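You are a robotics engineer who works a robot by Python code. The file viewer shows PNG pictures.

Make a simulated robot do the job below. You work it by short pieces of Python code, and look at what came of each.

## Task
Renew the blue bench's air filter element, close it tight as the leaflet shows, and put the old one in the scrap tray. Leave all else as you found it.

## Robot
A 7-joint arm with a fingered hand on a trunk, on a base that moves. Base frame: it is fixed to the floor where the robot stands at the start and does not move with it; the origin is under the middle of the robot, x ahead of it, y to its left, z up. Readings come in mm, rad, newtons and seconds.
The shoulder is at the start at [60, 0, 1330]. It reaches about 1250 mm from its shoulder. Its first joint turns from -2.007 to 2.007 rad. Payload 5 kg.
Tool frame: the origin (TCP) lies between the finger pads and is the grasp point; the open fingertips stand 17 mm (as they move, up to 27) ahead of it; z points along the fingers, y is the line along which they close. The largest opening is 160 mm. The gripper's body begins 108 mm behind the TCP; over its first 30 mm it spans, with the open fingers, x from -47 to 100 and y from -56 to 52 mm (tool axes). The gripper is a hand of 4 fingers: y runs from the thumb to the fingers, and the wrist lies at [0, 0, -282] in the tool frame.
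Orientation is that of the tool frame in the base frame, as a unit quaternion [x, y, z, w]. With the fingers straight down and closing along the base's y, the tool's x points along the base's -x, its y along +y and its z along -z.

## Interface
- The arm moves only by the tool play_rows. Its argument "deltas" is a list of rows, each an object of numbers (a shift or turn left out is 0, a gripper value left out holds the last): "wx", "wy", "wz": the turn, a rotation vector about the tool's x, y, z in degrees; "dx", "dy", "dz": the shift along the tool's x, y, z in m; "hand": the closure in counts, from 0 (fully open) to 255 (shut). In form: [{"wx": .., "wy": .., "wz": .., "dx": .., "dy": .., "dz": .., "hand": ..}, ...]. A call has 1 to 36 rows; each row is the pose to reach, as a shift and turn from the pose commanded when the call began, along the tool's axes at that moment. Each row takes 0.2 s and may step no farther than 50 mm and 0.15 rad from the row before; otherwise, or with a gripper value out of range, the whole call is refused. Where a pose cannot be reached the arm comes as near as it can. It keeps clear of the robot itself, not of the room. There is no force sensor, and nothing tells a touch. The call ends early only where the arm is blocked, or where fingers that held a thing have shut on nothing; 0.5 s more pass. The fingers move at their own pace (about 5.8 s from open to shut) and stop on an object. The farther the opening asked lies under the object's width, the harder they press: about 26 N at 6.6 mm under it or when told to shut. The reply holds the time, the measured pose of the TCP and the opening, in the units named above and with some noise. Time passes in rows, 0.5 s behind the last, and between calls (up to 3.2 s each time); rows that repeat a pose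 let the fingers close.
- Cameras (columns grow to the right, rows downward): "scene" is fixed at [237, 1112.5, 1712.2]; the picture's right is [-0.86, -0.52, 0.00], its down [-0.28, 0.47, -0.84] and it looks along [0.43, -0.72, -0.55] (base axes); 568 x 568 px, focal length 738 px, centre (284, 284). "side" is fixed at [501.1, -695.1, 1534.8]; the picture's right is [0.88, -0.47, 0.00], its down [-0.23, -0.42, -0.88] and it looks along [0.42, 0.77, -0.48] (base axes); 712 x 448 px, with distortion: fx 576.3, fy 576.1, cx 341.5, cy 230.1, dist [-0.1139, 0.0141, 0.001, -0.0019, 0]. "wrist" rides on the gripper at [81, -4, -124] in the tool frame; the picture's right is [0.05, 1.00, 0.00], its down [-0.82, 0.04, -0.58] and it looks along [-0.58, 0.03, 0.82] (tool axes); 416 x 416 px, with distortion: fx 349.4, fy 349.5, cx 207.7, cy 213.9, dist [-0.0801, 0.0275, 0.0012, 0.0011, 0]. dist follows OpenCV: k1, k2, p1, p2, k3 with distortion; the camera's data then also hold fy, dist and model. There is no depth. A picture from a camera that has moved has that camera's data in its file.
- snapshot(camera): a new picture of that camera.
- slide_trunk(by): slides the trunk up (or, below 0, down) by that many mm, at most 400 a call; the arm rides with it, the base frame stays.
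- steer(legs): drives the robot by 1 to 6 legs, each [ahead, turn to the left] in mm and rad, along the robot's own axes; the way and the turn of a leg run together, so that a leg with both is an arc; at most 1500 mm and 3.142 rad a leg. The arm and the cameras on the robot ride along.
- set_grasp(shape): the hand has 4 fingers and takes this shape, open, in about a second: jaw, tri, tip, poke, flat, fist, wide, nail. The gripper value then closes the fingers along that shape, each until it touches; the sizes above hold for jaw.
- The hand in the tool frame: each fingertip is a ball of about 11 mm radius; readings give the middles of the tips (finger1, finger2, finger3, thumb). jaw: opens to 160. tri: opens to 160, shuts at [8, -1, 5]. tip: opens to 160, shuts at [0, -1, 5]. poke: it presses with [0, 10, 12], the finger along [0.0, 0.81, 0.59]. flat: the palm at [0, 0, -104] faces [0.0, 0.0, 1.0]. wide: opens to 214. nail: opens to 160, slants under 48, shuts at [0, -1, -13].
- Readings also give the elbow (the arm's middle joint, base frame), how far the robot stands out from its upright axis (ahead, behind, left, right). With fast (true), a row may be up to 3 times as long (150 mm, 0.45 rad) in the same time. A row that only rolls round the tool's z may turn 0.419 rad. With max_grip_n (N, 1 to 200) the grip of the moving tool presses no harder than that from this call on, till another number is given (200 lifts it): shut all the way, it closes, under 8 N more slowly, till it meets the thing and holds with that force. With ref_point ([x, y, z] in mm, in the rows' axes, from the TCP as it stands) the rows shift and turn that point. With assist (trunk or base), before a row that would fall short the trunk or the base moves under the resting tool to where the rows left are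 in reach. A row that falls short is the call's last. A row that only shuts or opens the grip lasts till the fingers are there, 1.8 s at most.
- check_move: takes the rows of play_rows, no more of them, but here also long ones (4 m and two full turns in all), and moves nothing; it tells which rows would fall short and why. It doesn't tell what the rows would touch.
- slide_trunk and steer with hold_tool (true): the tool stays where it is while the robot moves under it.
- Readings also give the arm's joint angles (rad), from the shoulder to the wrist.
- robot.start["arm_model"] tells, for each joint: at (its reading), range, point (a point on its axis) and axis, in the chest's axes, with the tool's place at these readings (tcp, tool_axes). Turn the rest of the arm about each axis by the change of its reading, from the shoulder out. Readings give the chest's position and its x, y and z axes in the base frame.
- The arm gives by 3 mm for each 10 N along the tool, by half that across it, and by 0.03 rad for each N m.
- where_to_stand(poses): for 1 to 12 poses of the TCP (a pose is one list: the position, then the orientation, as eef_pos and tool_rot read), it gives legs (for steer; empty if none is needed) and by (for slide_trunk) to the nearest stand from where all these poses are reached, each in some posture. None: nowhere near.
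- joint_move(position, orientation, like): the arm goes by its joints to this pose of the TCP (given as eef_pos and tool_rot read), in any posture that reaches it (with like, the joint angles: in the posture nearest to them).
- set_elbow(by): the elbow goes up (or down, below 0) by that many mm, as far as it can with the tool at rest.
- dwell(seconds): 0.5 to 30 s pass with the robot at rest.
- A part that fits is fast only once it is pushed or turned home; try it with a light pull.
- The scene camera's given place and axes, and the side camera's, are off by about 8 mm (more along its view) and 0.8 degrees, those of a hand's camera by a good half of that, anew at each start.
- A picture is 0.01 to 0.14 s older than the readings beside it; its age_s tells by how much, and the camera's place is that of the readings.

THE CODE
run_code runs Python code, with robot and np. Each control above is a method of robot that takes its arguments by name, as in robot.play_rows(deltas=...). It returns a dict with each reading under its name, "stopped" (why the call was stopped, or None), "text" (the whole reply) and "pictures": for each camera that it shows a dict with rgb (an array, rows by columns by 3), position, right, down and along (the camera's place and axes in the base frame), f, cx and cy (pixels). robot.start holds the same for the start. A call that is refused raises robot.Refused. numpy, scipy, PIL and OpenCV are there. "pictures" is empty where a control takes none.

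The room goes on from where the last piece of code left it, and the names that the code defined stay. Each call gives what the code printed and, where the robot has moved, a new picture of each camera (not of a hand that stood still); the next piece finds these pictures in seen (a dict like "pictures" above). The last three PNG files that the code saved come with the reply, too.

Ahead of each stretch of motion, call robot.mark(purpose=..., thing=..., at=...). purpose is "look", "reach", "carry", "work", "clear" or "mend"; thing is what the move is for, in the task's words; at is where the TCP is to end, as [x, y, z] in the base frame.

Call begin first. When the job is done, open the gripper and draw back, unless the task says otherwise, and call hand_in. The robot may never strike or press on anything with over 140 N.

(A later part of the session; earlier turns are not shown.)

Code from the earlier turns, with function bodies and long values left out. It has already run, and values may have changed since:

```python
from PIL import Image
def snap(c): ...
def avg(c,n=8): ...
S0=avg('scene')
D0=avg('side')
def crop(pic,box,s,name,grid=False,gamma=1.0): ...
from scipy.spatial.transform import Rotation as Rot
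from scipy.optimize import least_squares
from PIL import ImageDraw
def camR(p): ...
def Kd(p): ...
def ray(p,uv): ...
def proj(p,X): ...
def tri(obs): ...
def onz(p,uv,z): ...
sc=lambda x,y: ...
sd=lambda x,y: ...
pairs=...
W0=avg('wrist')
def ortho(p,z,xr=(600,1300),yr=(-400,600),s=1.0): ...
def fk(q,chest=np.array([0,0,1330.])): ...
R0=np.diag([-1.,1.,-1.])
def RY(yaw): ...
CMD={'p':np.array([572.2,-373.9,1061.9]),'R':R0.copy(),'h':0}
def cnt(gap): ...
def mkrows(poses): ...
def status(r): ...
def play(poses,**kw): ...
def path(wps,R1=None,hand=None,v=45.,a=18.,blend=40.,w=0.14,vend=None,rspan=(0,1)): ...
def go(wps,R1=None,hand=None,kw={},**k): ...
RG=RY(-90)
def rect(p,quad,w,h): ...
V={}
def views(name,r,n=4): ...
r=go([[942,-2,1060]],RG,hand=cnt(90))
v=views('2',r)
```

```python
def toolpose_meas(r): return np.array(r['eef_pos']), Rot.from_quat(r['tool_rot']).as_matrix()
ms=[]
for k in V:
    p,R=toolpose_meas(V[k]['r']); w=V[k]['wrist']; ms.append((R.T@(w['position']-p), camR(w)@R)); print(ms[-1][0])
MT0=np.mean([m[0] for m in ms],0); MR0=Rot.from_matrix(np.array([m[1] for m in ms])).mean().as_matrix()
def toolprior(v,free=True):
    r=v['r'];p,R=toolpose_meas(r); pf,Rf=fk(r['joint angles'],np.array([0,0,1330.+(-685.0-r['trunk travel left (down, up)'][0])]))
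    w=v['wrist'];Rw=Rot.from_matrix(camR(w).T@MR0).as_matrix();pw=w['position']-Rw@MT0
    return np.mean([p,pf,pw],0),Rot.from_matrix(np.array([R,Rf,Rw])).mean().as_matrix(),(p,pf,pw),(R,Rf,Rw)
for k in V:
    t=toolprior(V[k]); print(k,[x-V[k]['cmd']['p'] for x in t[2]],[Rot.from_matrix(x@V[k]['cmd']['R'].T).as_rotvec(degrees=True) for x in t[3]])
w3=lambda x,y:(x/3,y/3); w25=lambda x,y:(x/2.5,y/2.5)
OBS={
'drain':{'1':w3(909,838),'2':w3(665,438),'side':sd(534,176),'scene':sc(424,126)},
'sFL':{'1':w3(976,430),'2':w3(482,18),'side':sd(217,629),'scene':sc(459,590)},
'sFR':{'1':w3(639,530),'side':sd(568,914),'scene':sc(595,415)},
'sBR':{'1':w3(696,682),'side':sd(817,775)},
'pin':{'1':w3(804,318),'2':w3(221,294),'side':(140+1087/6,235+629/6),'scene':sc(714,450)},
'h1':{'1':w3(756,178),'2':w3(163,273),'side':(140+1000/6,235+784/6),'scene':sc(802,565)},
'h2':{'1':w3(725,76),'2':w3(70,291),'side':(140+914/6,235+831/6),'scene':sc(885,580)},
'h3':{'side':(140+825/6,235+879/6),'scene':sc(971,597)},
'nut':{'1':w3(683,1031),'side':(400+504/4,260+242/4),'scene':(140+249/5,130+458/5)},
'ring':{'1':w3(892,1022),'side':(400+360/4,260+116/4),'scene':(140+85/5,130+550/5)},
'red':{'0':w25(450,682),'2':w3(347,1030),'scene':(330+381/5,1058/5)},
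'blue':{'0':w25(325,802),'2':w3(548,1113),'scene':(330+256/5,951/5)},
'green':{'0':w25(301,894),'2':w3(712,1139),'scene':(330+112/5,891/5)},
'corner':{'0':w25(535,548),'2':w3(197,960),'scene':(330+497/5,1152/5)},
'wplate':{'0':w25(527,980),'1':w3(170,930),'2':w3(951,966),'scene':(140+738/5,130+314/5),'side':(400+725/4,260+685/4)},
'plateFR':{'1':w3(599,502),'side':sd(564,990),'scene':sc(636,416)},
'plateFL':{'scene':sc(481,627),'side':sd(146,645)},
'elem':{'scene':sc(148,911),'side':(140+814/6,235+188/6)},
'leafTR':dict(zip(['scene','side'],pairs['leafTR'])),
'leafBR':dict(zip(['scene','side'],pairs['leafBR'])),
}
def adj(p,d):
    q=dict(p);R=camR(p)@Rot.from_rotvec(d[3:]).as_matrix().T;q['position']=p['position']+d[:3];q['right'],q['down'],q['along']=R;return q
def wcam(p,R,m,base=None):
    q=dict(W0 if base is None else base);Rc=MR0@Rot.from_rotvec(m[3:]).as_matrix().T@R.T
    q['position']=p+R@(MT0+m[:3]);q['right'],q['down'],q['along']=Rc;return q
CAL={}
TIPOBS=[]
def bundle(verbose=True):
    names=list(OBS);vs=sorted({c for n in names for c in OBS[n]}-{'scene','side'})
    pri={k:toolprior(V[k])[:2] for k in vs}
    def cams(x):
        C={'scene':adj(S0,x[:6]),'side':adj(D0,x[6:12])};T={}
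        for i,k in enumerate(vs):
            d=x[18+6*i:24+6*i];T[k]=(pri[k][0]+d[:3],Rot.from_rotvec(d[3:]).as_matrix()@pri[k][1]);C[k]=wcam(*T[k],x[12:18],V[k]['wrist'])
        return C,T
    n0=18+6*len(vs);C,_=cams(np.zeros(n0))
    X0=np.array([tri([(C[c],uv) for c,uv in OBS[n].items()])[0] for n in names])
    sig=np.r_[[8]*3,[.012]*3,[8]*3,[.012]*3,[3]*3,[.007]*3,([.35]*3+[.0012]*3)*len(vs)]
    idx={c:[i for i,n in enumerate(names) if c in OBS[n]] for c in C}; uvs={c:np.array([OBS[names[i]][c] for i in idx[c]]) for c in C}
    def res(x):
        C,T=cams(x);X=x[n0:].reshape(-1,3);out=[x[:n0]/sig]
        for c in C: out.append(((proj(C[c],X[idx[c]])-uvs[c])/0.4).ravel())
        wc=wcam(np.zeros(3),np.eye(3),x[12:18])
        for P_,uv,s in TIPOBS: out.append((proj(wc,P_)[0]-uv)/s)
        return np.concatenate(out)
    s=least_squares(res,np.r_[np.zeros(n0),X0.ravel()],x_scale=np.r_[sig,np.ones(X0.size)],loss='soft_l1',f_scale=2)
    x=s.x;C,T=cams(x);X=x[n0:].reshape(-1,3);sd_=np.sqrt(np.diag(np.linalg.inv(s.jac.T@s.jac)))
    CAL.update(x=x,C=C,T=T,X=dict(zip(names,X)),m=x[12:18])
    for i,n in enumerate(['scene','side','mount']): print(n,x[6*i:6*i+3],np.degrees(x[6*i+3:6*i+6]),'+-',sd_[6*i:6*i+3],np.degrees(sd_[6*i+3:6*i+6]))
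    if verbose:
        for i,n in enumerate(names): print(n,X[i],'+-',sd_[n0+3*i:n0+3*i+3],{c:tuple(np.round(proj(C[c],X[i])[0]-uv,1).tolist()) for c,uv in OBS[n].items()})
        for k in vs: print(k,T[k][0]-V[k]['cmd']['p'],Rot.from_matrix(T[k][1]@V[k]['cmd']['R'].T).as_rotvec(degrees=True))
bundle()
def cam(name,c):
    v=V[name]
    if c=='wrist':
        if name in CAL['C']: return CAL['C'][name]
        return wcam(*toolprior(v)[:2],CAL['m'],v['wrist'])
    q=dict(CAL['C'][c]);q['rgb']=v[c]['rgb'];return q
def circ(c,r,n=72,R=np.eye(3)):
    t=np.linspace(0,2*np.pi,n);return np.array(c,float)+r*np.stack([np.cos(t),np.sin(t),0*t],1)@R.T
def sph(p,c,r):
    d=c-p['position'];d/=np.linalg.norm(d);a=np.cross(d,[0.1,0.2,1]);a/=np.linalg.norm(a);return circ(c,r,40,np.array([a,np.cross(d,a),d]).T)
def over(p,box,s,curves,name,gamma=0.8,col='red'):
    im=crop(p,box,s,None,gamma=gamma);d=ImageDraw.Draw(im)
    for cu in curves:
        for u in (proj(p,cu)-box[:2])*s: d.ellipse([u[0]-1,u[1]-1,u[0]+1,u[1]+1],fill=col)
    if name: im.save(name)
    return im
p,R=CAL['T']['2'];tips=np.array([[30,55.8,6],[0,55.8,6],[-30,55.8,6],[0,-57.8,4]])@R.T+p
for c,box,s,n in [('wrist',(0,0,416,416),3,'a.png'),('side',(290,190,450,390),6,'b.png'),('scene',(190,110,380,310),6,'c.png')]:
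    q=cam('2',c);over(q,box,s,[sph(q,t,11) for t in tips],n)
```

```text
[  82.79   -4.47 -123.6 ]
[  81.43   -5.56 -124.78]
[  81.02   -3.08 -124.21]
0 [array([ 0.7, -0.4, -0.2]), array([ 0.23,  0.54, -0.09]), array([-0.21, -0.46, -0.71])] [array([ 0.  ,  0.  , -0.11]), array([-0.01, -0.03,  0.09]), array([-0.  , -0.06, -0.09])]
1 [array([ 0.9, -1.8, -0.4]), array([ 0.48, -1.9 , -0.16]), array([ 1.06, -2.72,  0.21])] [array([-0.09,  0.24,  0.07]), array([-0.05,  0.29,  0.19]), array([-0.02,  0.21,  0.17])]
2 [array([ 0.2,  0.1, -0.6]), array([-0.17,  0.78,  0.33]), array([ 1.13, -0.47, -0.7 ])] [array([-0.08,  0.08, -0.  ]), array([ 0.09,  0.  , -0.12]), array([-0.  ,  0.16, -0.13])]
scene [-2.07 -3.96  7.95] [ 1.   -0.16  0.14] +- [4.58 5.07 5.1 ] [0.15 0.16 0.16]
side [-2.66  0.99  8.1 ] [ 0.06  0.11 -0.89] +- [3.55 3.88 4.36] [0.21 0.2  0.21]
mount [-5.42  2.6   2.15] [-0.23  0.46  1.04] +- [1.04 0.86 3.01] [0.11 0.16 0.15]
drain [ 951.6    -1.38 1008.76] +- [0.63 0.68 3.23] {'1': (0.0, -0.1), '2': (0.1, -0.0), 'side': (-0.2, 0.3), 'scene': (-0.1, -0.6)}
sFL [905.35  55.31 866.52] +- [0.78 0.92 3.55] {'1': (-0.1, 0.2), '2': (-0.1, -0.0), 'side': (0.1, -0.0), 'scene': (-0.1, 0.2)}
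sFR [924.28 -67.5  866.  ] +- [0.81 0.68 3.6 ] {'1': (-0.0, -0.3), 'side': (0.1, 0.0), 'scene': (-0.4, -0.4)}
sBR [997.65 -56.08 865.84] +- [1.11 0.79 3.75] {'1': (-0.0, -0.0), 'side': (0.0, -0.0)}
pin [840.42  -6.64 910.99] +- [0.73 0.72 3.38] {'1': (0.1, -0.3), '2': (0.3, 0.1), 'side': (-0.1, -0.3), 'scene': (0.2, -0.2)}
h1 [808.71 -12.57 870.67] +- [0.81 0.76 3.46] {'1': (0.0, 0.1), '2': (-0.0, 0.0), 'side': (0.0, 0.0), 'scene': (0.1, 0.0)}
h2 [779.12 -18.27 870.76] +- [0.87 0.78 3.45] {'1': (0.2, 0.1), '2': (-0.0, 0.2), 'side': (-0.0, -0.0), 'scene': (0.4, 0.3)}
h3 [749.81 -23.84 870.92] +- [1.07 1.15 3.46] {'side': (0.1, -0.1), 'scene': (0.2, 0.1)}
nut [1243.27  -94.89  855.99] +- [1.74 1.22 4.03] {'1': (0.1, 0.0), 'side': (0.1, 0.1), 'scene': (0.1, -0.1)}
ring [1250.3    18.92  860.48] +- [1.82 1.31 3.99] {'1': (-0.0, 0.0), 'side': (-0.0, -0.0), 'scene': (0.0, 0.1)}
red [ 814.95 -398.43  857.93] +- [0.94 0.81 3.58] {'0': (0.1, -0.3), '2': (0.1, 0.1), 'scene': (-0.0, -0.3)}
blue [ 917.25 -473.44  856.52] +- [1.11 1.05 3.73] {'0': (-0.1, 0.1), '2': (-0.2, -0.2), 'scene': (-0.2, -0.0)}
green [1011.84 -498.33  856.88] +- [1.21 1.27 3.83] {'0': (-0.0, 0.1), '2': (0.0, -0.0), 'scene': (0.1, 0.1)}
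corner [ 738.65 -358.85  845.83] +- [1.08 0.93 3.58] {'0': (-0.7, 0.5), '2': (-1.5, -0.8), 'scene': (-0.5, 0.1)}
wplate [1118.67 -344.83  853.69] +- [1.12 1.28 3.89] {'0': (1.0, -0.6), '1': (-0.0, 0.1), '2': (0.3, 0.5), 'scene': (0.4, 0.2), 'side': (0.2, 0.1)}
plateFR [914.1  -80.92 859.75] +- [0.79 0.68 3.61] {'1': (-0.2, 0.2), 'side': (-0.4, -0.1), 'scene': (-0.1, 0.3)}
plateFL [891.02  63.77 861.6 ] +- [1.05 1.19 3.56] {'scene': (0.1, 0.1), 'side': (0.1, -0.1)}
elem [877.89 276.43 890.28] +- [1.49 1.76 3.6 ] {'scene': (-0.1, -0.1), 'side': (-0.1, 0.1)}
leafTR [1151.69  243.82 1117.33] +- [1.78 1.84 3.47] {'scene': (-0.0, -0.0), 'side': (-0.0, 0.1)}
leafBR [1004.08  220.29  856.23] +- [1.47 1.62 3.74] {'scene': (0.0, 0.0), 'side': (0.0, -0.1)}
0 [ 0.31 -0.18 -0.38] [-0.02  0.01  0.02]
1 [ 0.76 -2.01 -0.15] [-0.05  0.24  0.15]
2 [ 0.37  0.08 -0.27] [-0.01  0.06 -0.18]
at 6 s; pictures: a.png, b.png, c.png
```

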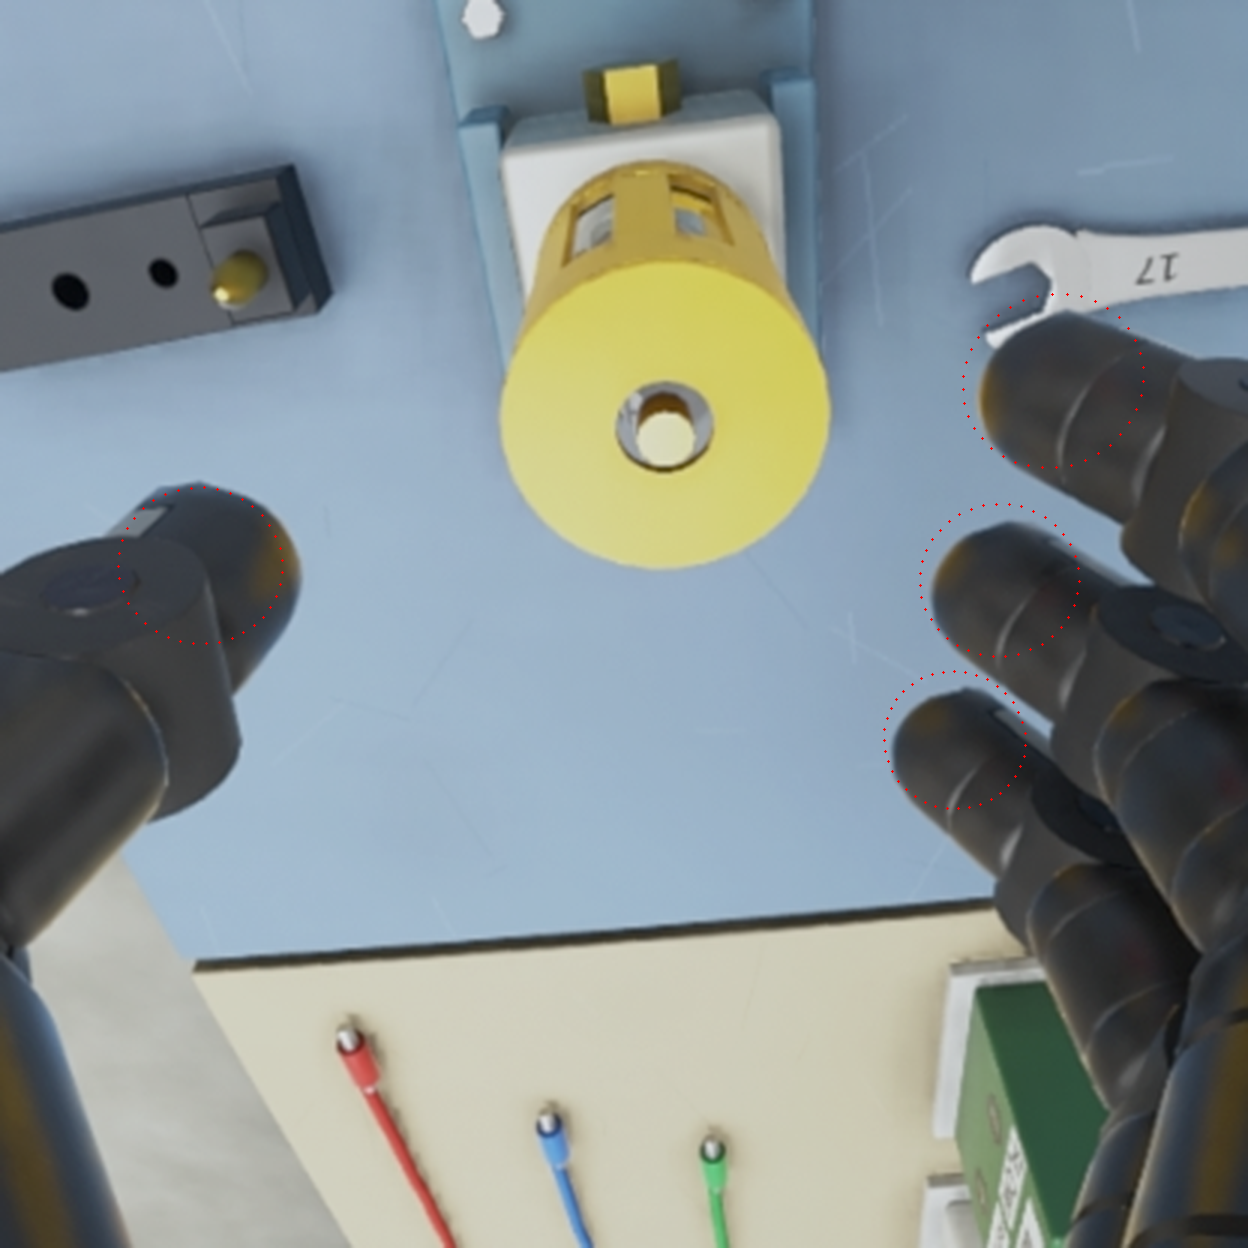

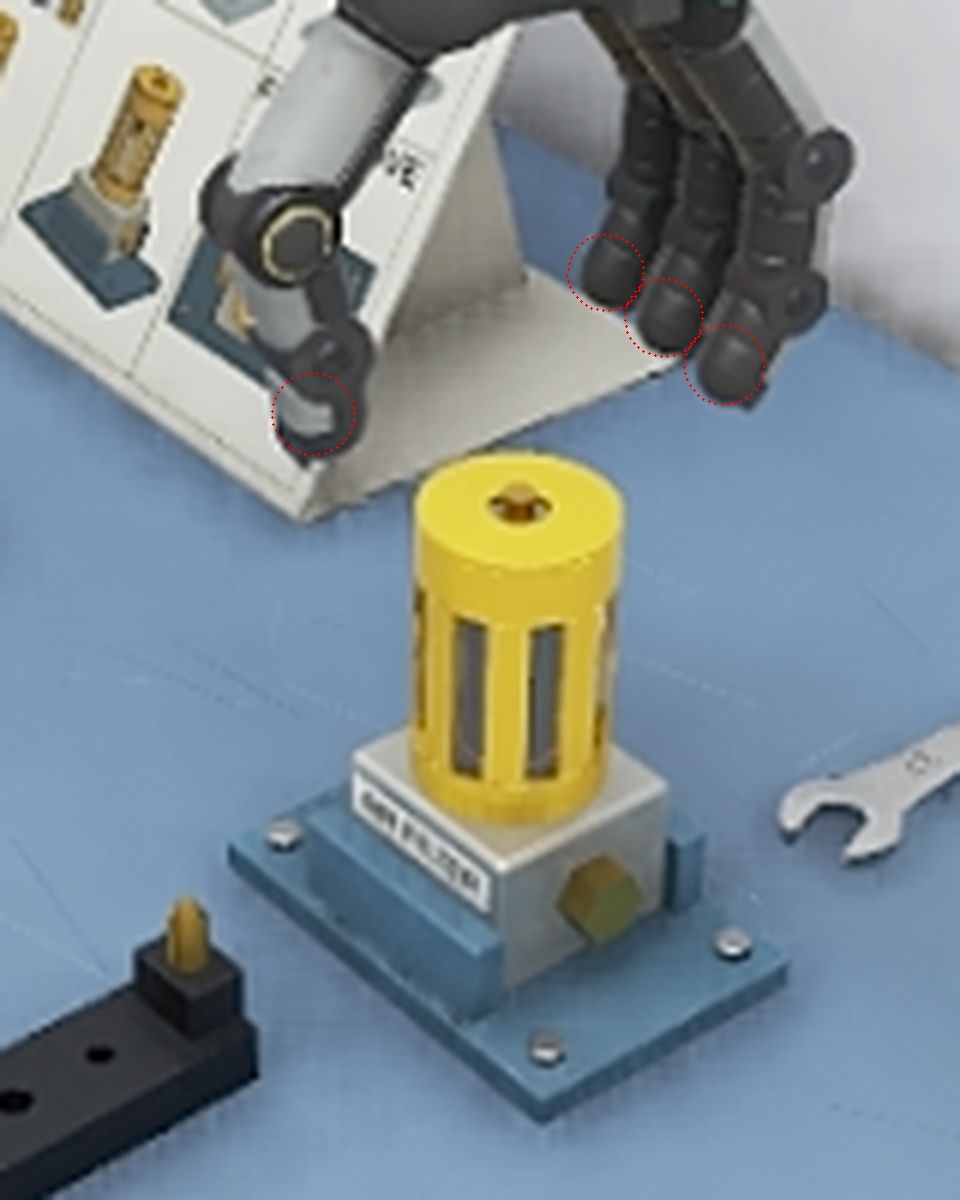

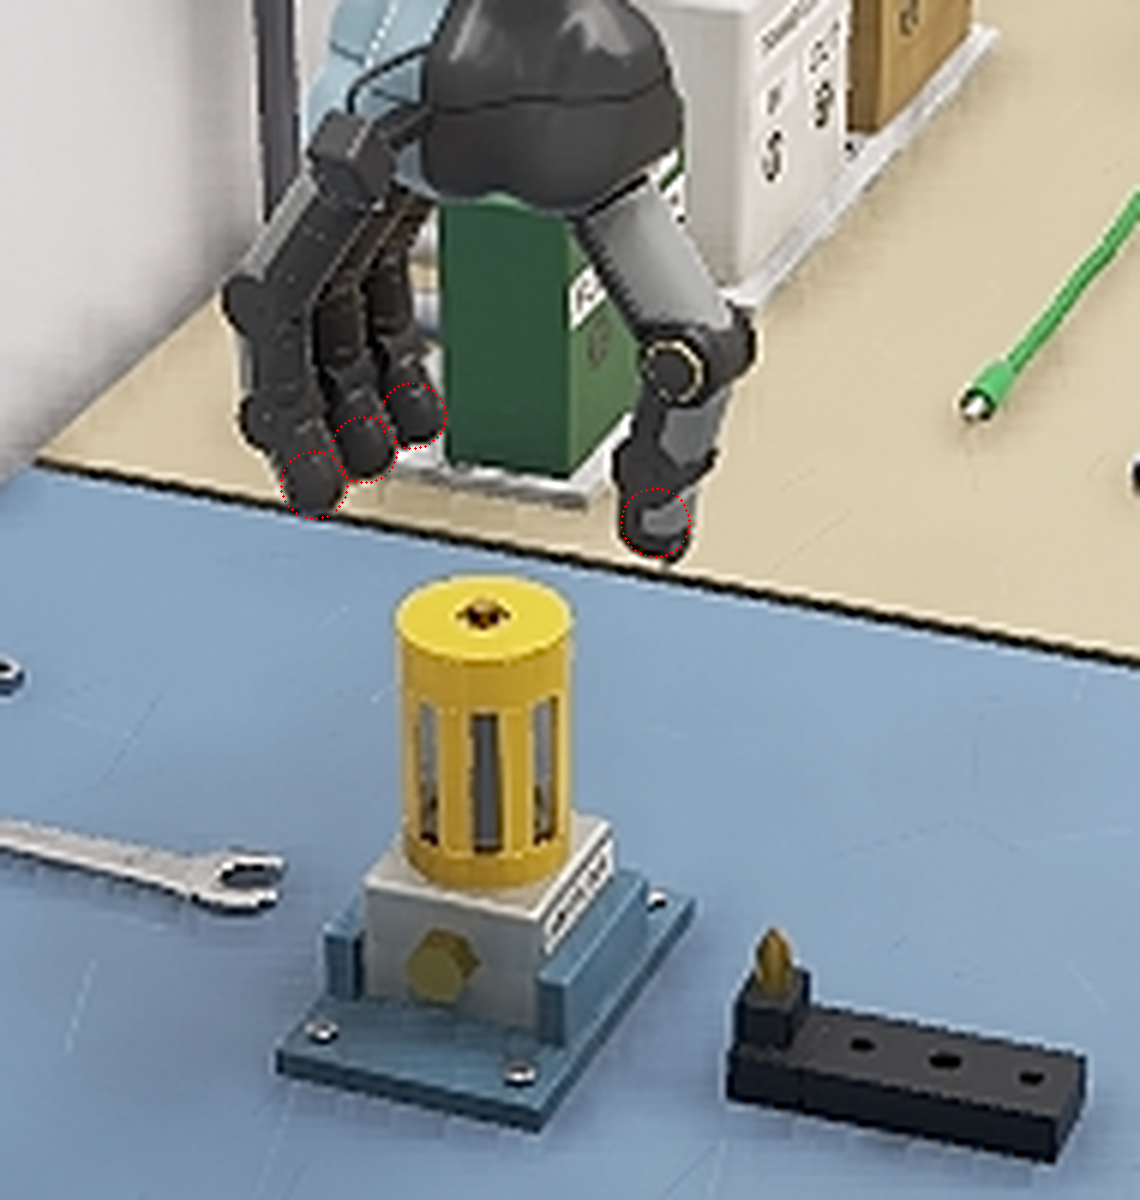

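```python
TIPOBS[:]=[(np.array([30,56,6.]),np.array(w3(1062,396)),3.),(np.array([0,56,6.]),np.array(w3(1007,596)),3.),(np.array([-30,56,6.]),np.array(w3(958,753)),3.),(np.array([0,-57.6,4.]),np.array(w3(204,575)),2.5)]
bundle(False)
for n in ['drain','sFL','sFR','elem','h2','nut']: print(n,CAL['X'][n])
from scipy.ndimage import map_coordinates, gaussian_filter
def edgepts(p,curve,rad=3.,minc=6):
    uv=proj(p,curve);t=np.gradient(uv,axis=0);t/=np.linalg.norm(t,axis=1)[:,None];nrm=np.stack([t[:,1],-t[:,0]],1)
    a=gaussian_filter(p['rgb'].astype(float),(0.5,0.5,0));ss=np.arange(-rad,rad+.01,0.1);out=[]
    for u,n in zip(uv,nrm):
        q=u+ss[:,None]*n-0.5
        x0,y0=np.maximum(np.floor(q.min(0)).astype(int)-4,0);sub=a[y0:y0+int(2*rad)+10,x0:x0+int(2*rad)+10]
        if sub.size==0: out.append((u,n,0));continue
        pr=np.stack([map_coordinates(sub[...,c],[q[:,1]-y0,q[:,0]-x0],order=3,mode='nearest') for c in range(3)],1)
        g=np.linalg.norm(np.gradient(pr,0.1,axis=0),axis=1);i=np.argmax(g)
        out.append((u+ss[i]*n,n,float(g[i]>minc and 0<i<len(ss)-1)))
    return [np.array(x) for x in zip(*out)]
def arc(c,r,a0,a1,n=30):
    t=np.radians(np.linspace(a0,a1,n));return np.array(c,float)+r*np.stack([np.cos(t),np.sin(t),0*t],1)
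def fitcurves(x0,items,rads=(3,2,1.5),prior=None,minc=6):
    x=np.array(x0,float)
    for rad in rads:
        E=[edgepts(p,f(x),rad,minc) for p,f in items]
        def res(y):
            o=[((proj(p,f(y))-e[0])*e[1]).sum(1)*e[2] for (p,f),e in zip(items,E)]
            if prior is not None: o.append((y-x0)/np.array(prior)*0.3)
            return np.concatenate(o)
        s=least_squares(res,x,loss='soft_l1',f_scale=0.3);x=s.x
    print('fit',x,'rms',np.sqrt(np.mean(s.fun**2)).round(2),'n',[int(e[2].sum()) for e in E]);return x
w1,w2,s2,d2=cam('1','wrist'),cam('2','wrist'),cam('2','scene'),cam('2','side')
g=fitcurves([951.5,-1,1004,29.5],[(w2,lambda x:arc(x[:3],x[3],150,390)),(d2,lambda x:arc(x[:3],x[3],-20,140)),(s2,lambda x:arc(x[:3],x[3],-140,20)),(w1,lambda x:arc(x[:3],x[3],-80,20))])
gb=fitcurves([951.5,-1,911,29.5],[(w2,lambda x:arc(x[:3],g[3],25,155)),(d2,lambda x:arc(x[:3],g[3],160,320)),(s2,lambda x:arc(x[:3],g[3],40,200)),(w1,lambda x:arc(x[:3],g[3],130,260))])
over(w2,(130,0,310,210),6,[circ(g[:3],g[3]),circ(gb[:3],g[3])],'a.png')
over(d2,(320,250,430,380),8,[circ(g[:3],g[3]),circ(gb[:3],g[3])],'b.png')
print('table',tri([(d2,sd(564,1018)),(s2,sc(635,437))]),tri([(d2,sd(146,675)),(s2,sc(480,651))]),tri([(d2,(140+745/6,235+918/6)),(s2,sc(993,683))]))
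```

```text
scene [-4.15 -3.28  6.36] [ 1.   -0.15  0.2 ] +- [4.22 4.14 4.63] [0.14 0.16 0.15]
side [-2.78  0.22  6.38] [ 0.04  0.12 -0.84] +- [3.37 3.78 3.65] [0.2 0.2 0.2]
mount [-5.05  2.27  4.43] [-0.23  0.47  0.98] +- [0.76 0.66 1.15] [0.11 0.16 0.14]
drain [ 951.36   -1.18 1006.16]
sFL [904.97  55.59 863.73]
sFR [924.03 -67.39 863.23]
elem [877.27 276.84 887.5 ]
h2 [778.64 -18.24 868.01]
nut [1243.48  -94.49  853.11]
fit [ 951.53   -1.08 1001.31   29.88] rms 0.37 n [29, 30, 30, 30]
fit [951.89  -0.79 910.28  29.5 ] rms 0.54 n [30, 25, 25, 28]
table (array([914.46, -81.17, 848.56]), [array([-0.1,  0.1]), array([-0.1, -0.1])]) (array([890.87,  64.77, 849.26]), [array([ 0.1, -0.1]), array([0. , 0.1])]) (array([731.48,  -7.41, 848.62]), [array([ 0.5, -0.5]), array([0.4, 0.3])])
at 6 s; pictures: a.png, b.png
```

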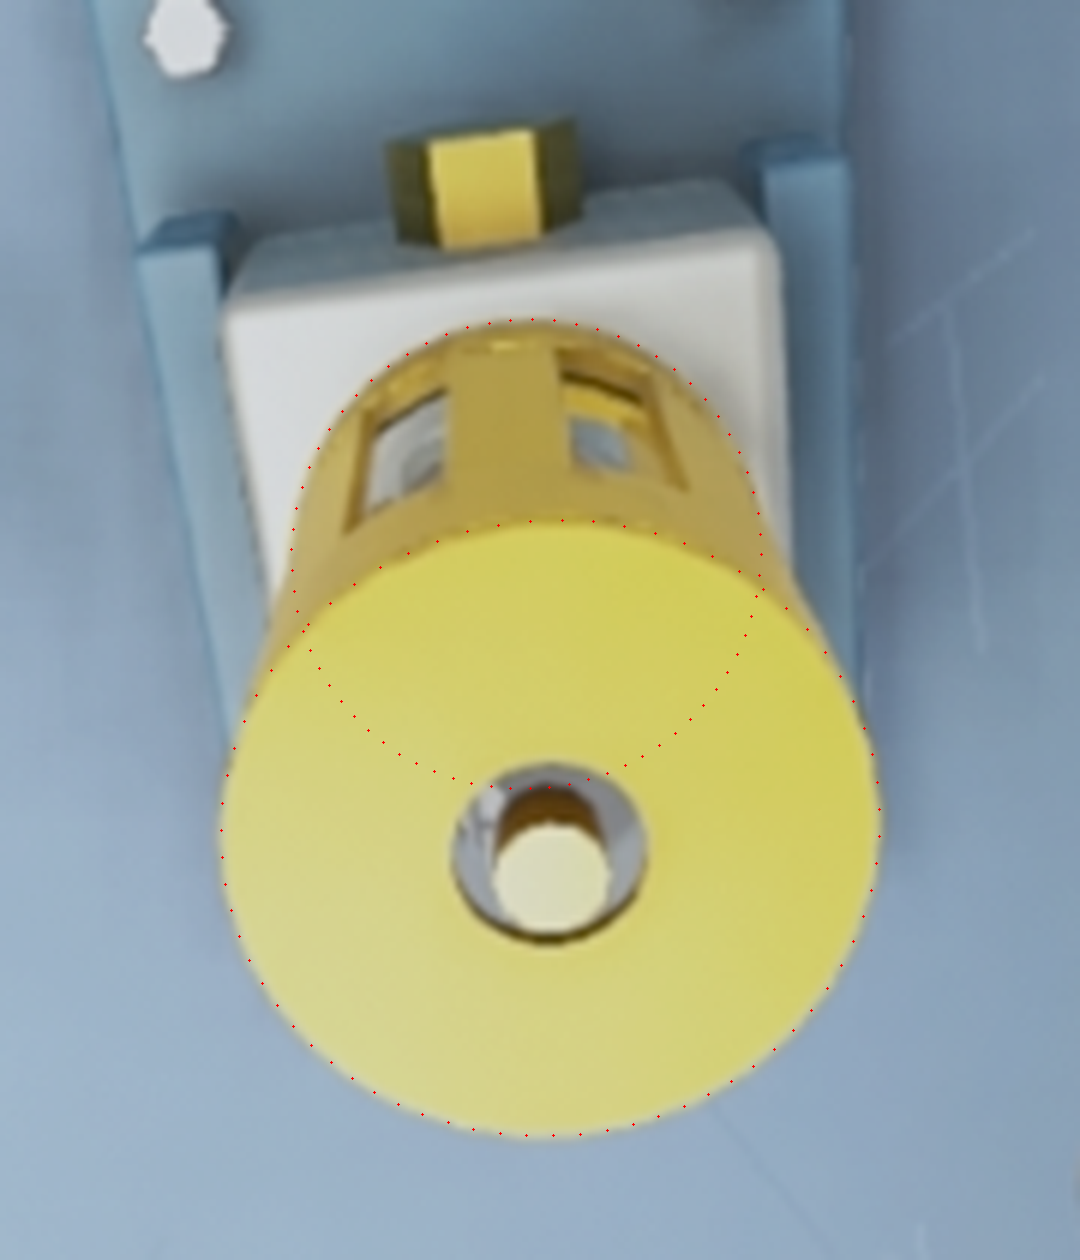

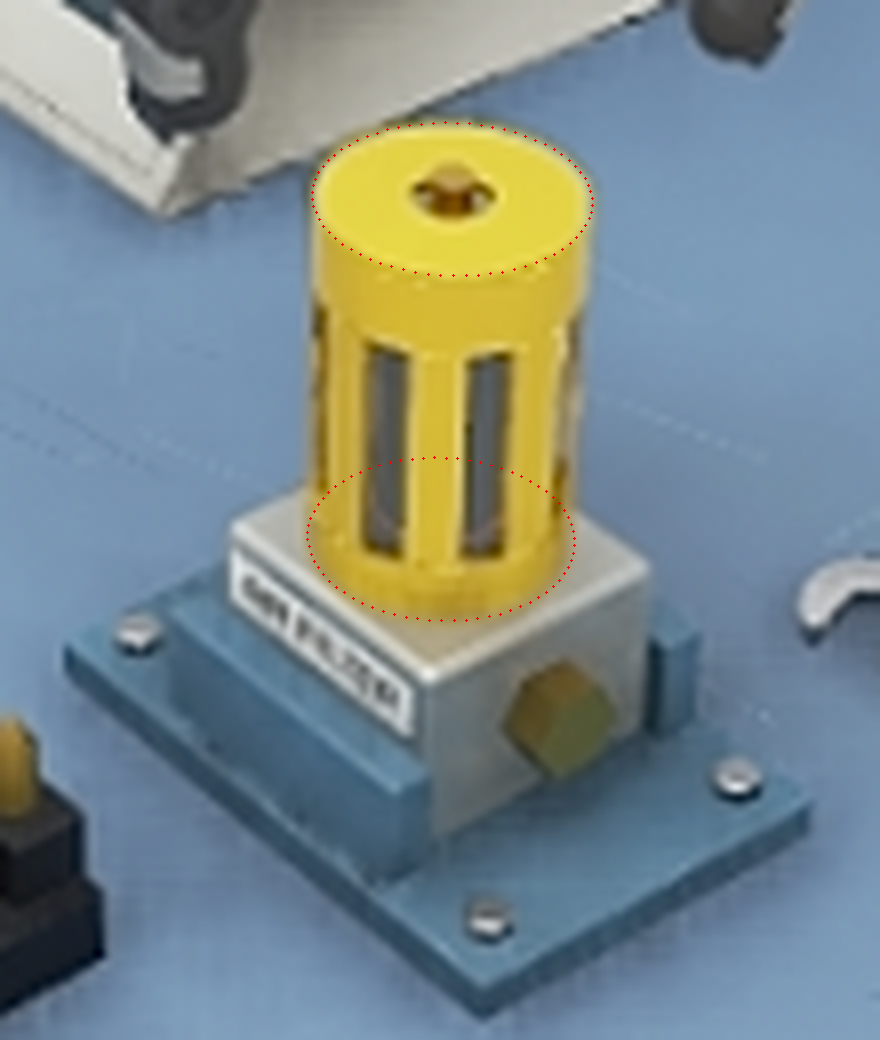

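```python
AX=np.array([951.4,-1.0]); ZT=848.8
def ax(z,d=(0,0)): return np.array([AX[0]+d[0],AX[1]+d[1],z])
def hold(n,h=None,p=None,R=None): return [(CMD['p'].copy() if p is None else np.array(p,float),CMD['R'].copy() if R is None else R,h)]*n
robot.mark(purpose='reach',thing='yellow guard of the air filter',at=ax(991).tolist())
ps=path([ax(1030),ax(991)],hand=cnt(74),v=25,a=10,blend=20)
r=play(ps+hold(1,255,ax(991)))
v=views('3',r)
def show3(name,c=None,sw=3,box=(0,0,416,416),curves=[],half=(45,62)):
    c=V[name]['cmd']['p']-[0,0,30] if c is None else np.array(c,float)
    over(cam(name,'wrist'),box,sw,curves,'a.png')
    ims=[]
    for k in ['side','scene']:
        q=cam(name,k);u=proj(q,c)[0].astype(int);b=(u[0]-half[0],u[1]-half[1],u[0]+half[0],u[1]+half[1]);print(k,b)
        ims.append(np.array(over(q,b,8,curves,None)))
    Image.fromarray(np.hstack(ims)).save('b.png')
show3('3')
```

```text
t 9.8 stopped None cmd [951.4  -1.  991. ] meas-cmd [-0.2  0.5 -0.6] fk-cmd [0.58 1.13 0.29] rot err deg [-0.08  0.08  0.08] [ 0.09 -0.05 -0.11]
 gap 43.7 tips [[29.7, 20.9, 6.1], [-0.2, 36.2, 6.1], [-30.0, 19.6, 5.4], [-0.2, -40.0, 2.7]] q [-0.01, 1.18, -0.024, 0.949, 0.028, 1.012, -0.012] trunk [-685.0, 305.0]
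side (np.int64(330), np.int64(232), np.int64(420), np.int64(356))
scene (np.int64(225), np.int64(167), np.int64(315), np.int64(291))
at 10 s; pictures: scene, wrist, side, a.png, b.png
```

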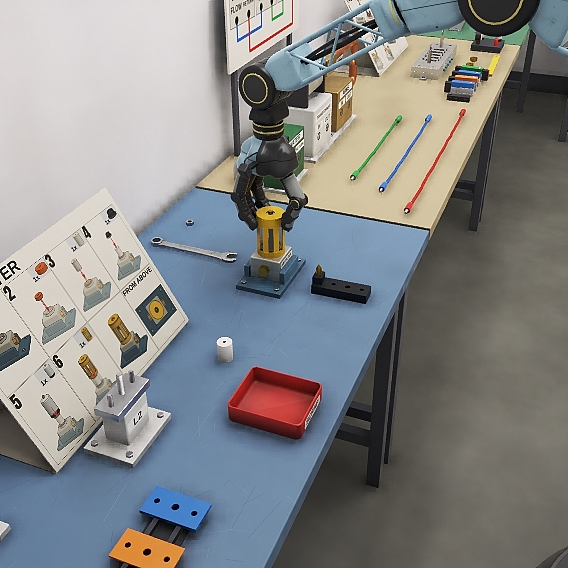

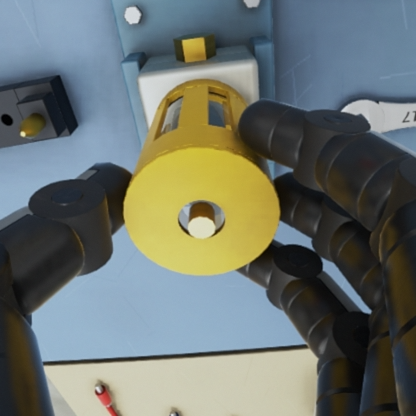

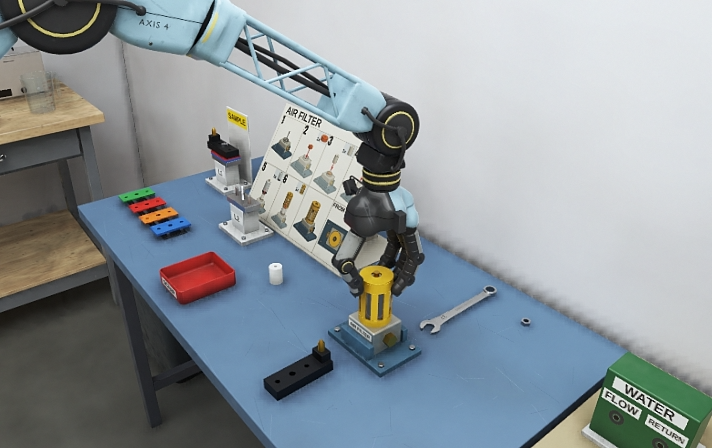

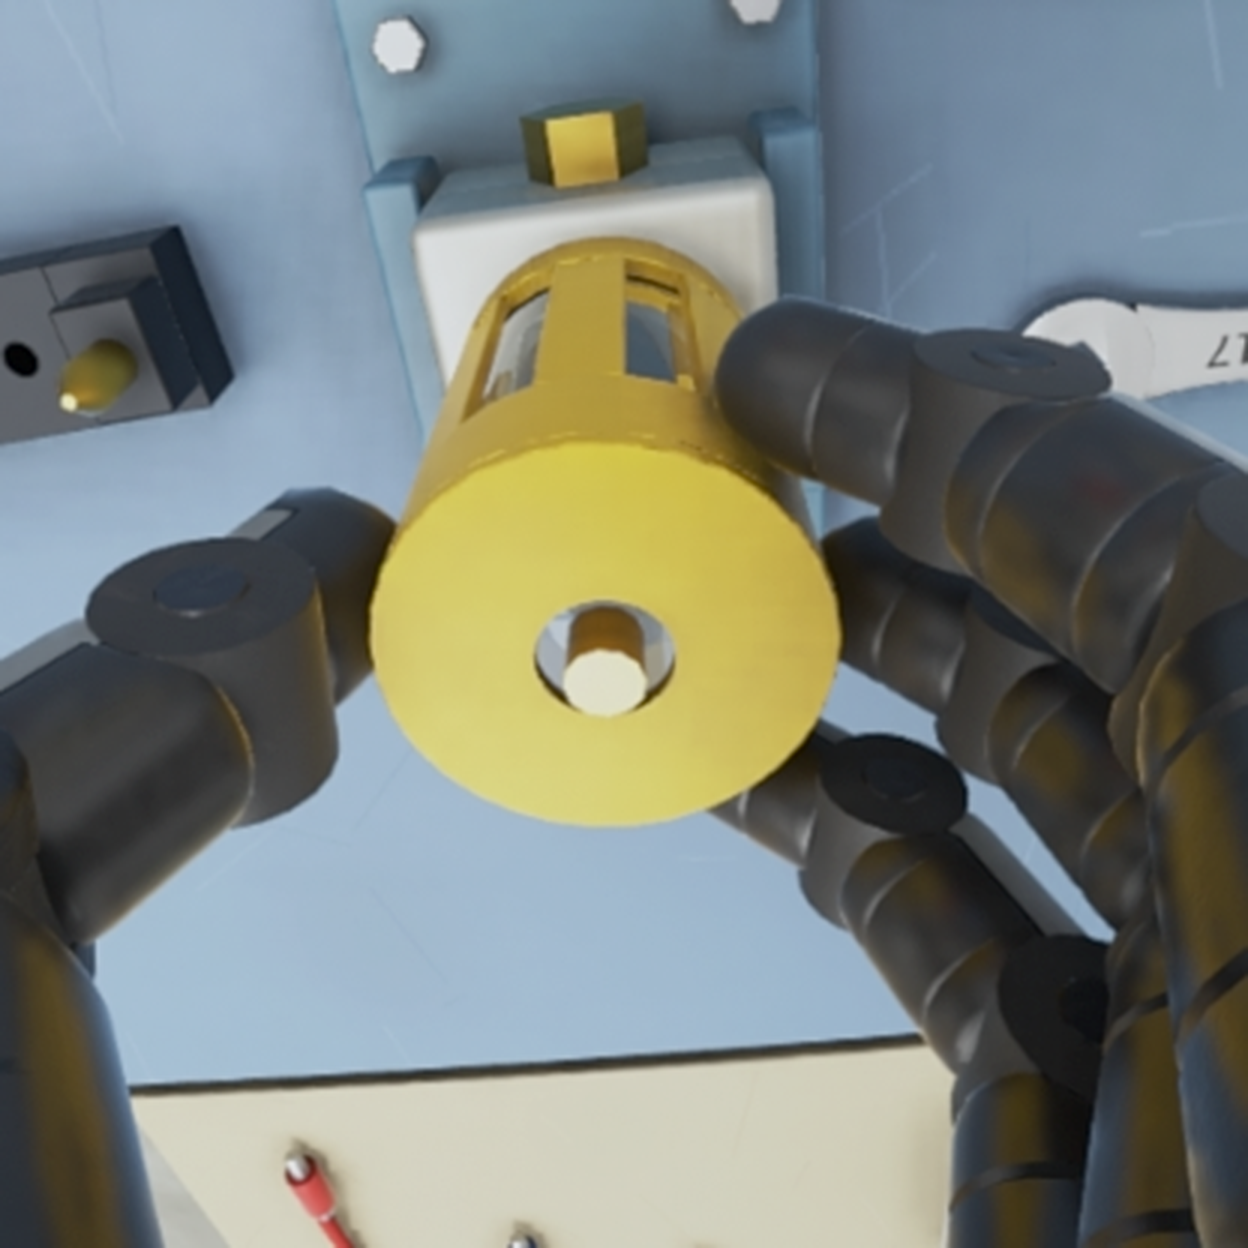

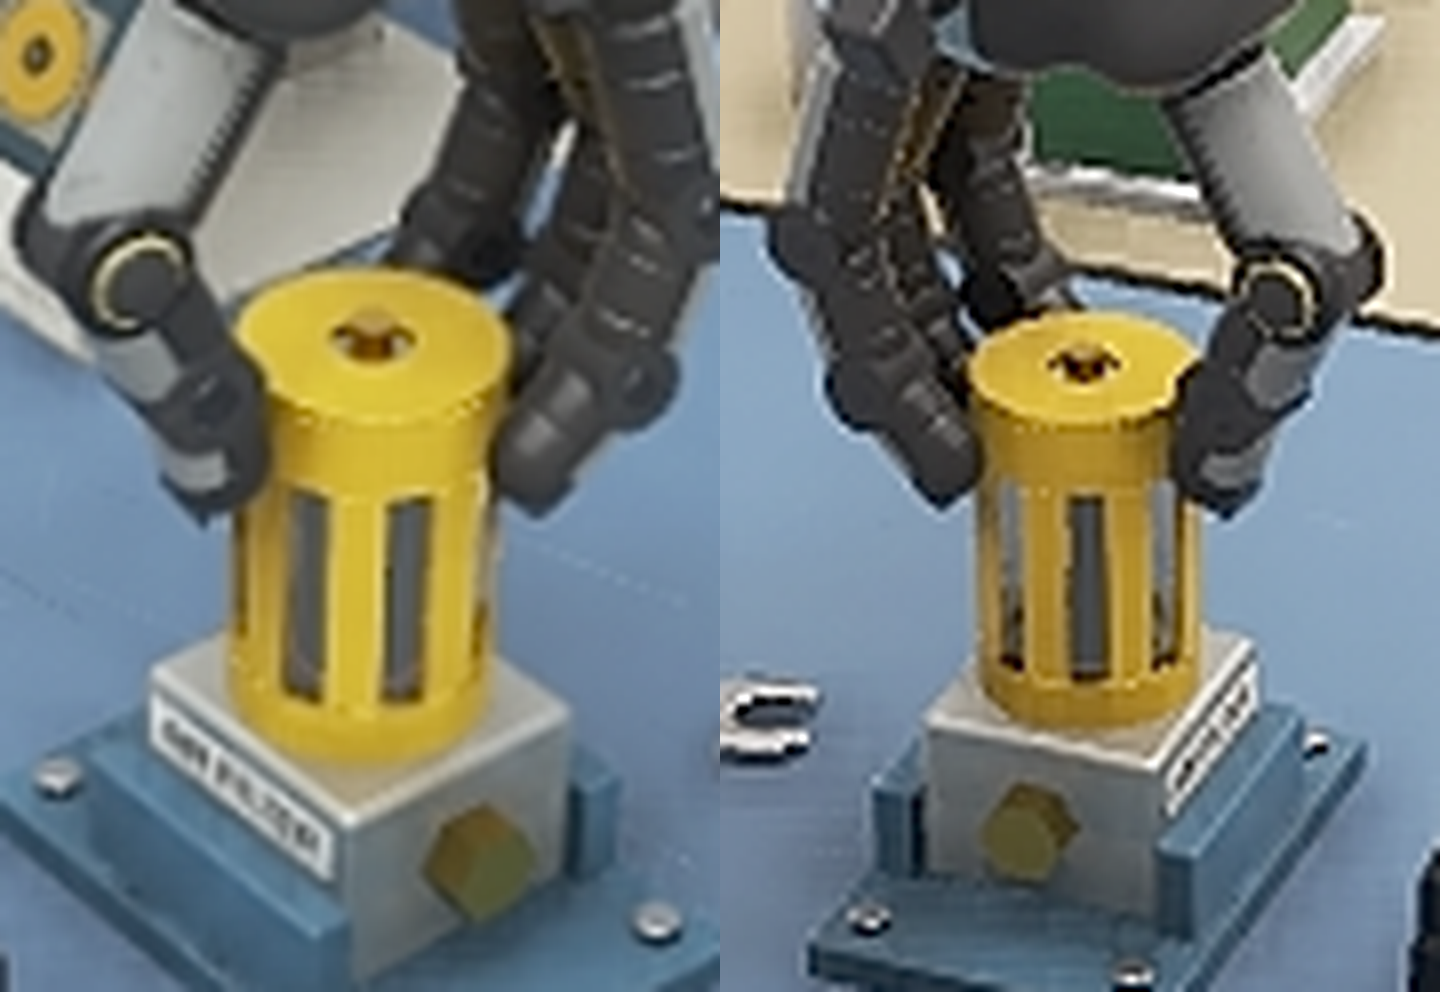

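```python
robot.mark(purpose='work',thing='yellow guard of the air filter',at=ax(997).tolist())
r=play([(ax(z),RG,255) for z in (993,995,997)])
v=views('4',r);show3('4',ax(961))
```

```text
t 10.8 stopped None cmd [951.4  -1.  997. ] meas-cmd [ 0.5 -0.3  0.4] fk-cmd [ 0.95 -0.19  0.54] rot err deg [-0.08  0.08  0.08] [-0.   -0.05  0.01]
 gap 43.2 tips [[29.7, 20.9, 6.1], [0.0, 35.1, 5.7], [-30.2, 18.9, 5.8], [-0.2, -40.0, 2.7]] q [-0.009, 1.173, -0.024, 0.949, 0.026, 1.019, -0.014] trunk [-685.0, 305.0]
side (np.int64(330), np.int64(232), np.int64(420), np.int64(356))
scene (np.int64(225), np.int64(167), np.int64(315), np.int64(291))
at 11 s; pictures: scene, wrist, side, a.png, b.png
```

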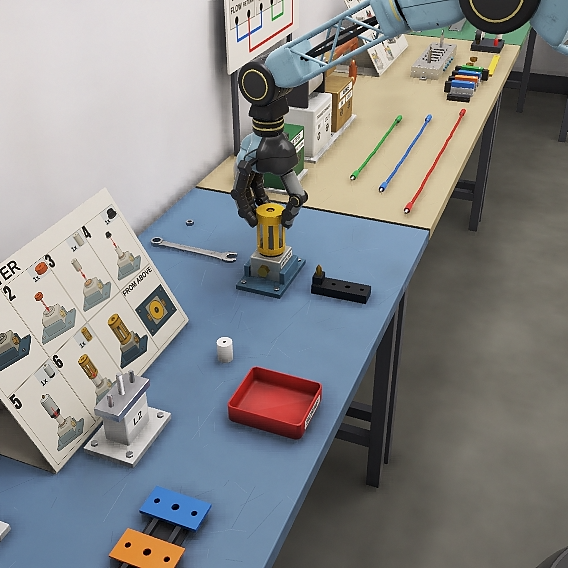

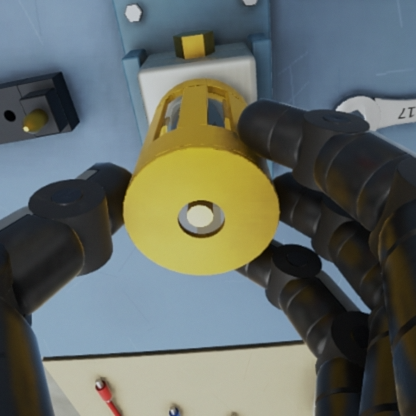

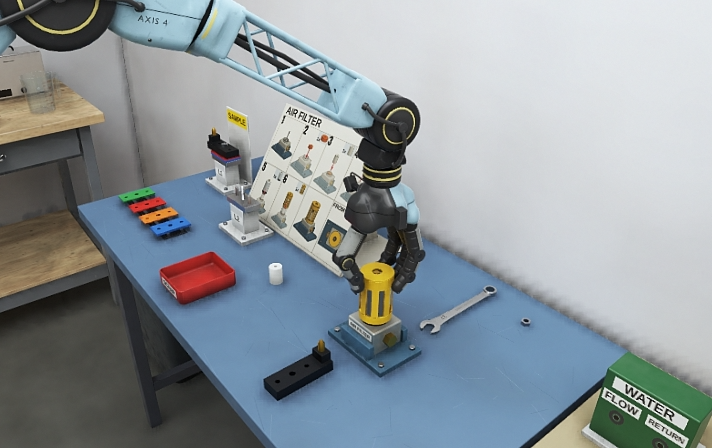

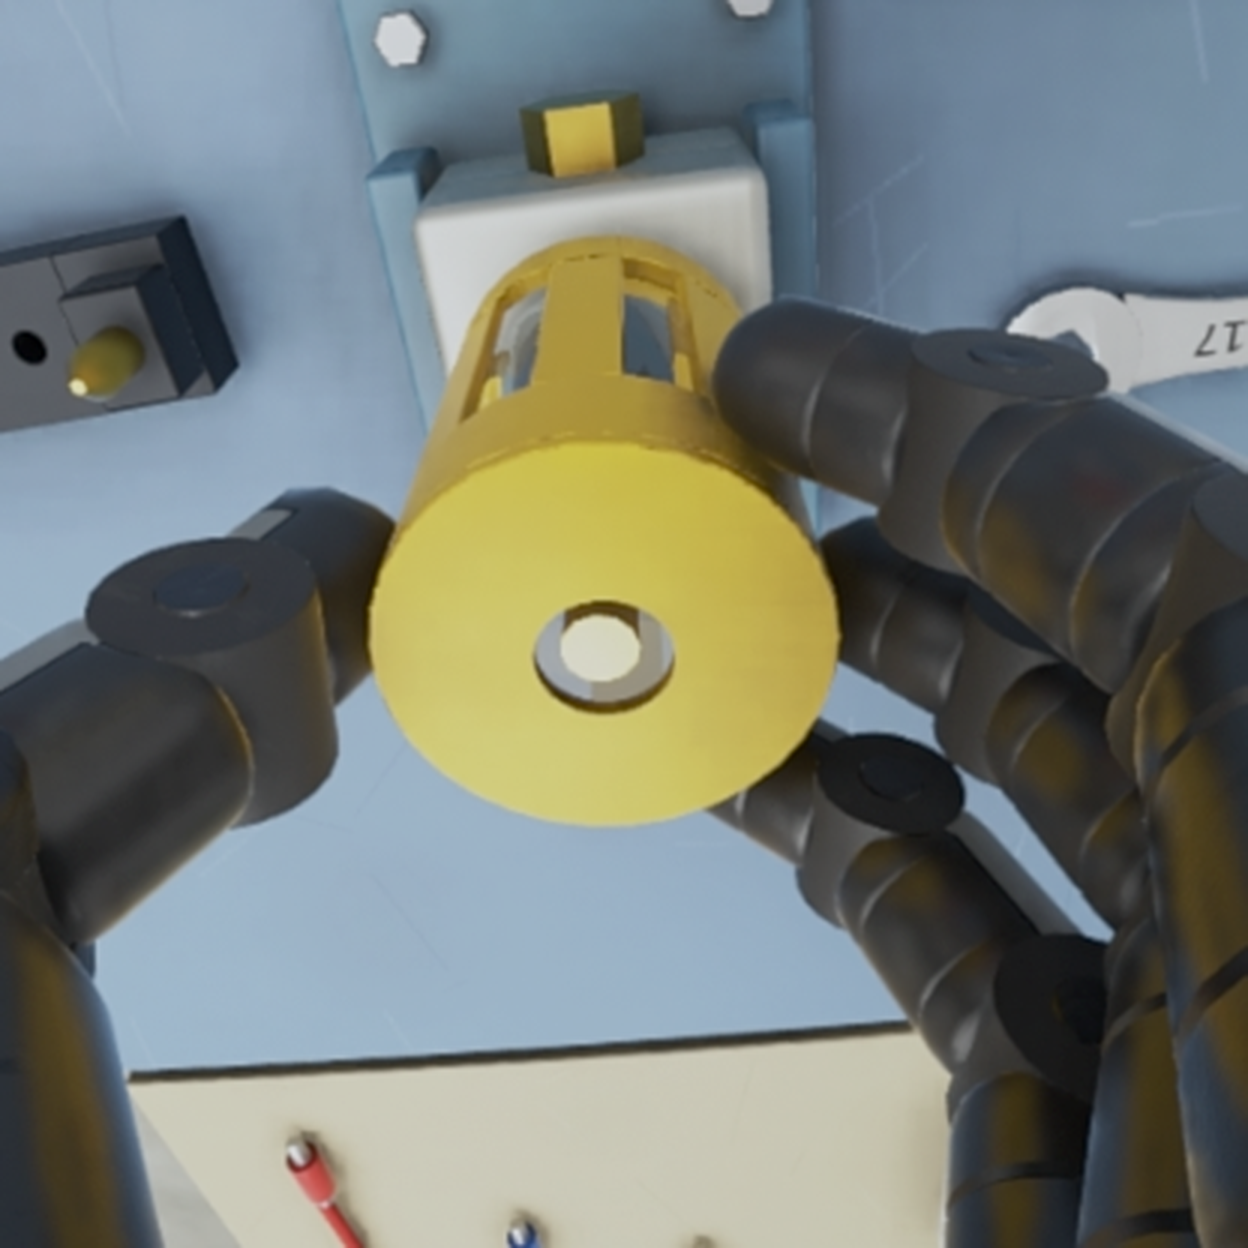

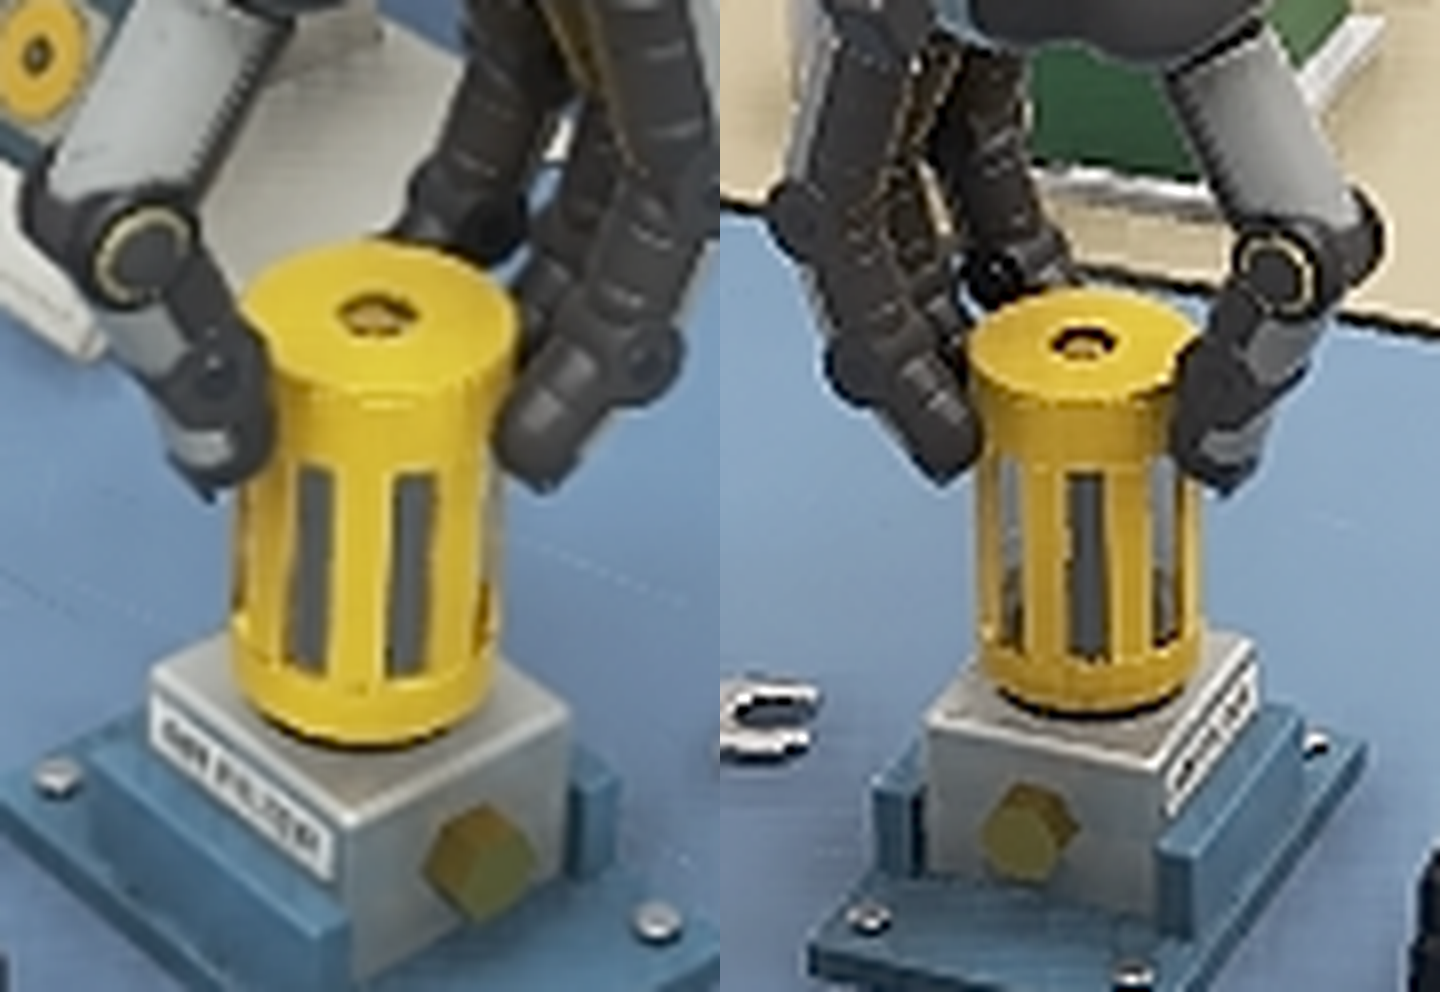

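```python
PG=np.array([890.,-190.])
robot.mark(purpose='carry',thing='yellow guard of the air filter',at=[*PG,929.5])
ps=path([ax(1125),[*PG,1110],[*PG,929.5]],hand=255,v=40,a=10,vend=5,blend=[28,90])
print(len(ps),robot.check_move(deltas=mkrows(ps))['text'])
r=play(ps)
v=views('5',r);show3('5')
def show2(name,c,fn='c.png',half=(40,62),curves=[],s=9,gamma=0.8):
    ims=[]
    for k in ['side','scene']:
        q=cam(name,k);u=proj(q,c)[0].astype(int);b=tuple(int(t) for t in (u[0]-half[0],u[1]-half[1],u[0]+half[0],u[1]+half[1]));print(k,b)
        ims.append(np.array(over(q,b,s,curves,None,gamma=gamma)))
    Image.fromarray(np.hstack(ims)).save(fn)
show2('5',ax(950))
```

```text
18 every row is in reach
fingertips at the last pose, as now bent (base frame): [[911.0, -160.0, 923.0], [925.0, -190.0, 923.0], [909.0, -220.0, 923.0], [850.0, -190.0, 926.0]]
t 14.8 stopped None cmd [ 890.  -190.   929.5] meas-cmd [-0.1  0.5 -0.5] fk-cmd [-0.2   0.39 -0.23] rot err deg [-0.08  0.08  0.08] [ 0.01  0.12 -0.02]
 gap 43.2 tips [[29.7, 20.9, 6.1], [0.0, 35.1, 5.7], [-30.2, 18.9, 5.8], [-0.2, -40.0, 2.7]] q [0.215, 1.175, -0.019, 1.117, 0.023, 0.852, -0.237] trunk [-685.0, 305.0]
side (np.int64(361), np.int64(339), np.int64(451), np.int64(463))
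scene (np.int64(294), np.int64(162), np.int64(384), np.int64(286))
side (335, 237, 415, 361)
scene (231, 172, 311, 296)
at 15 s; pictures: scene, wrist, side, a.png, b.png, c.png
```

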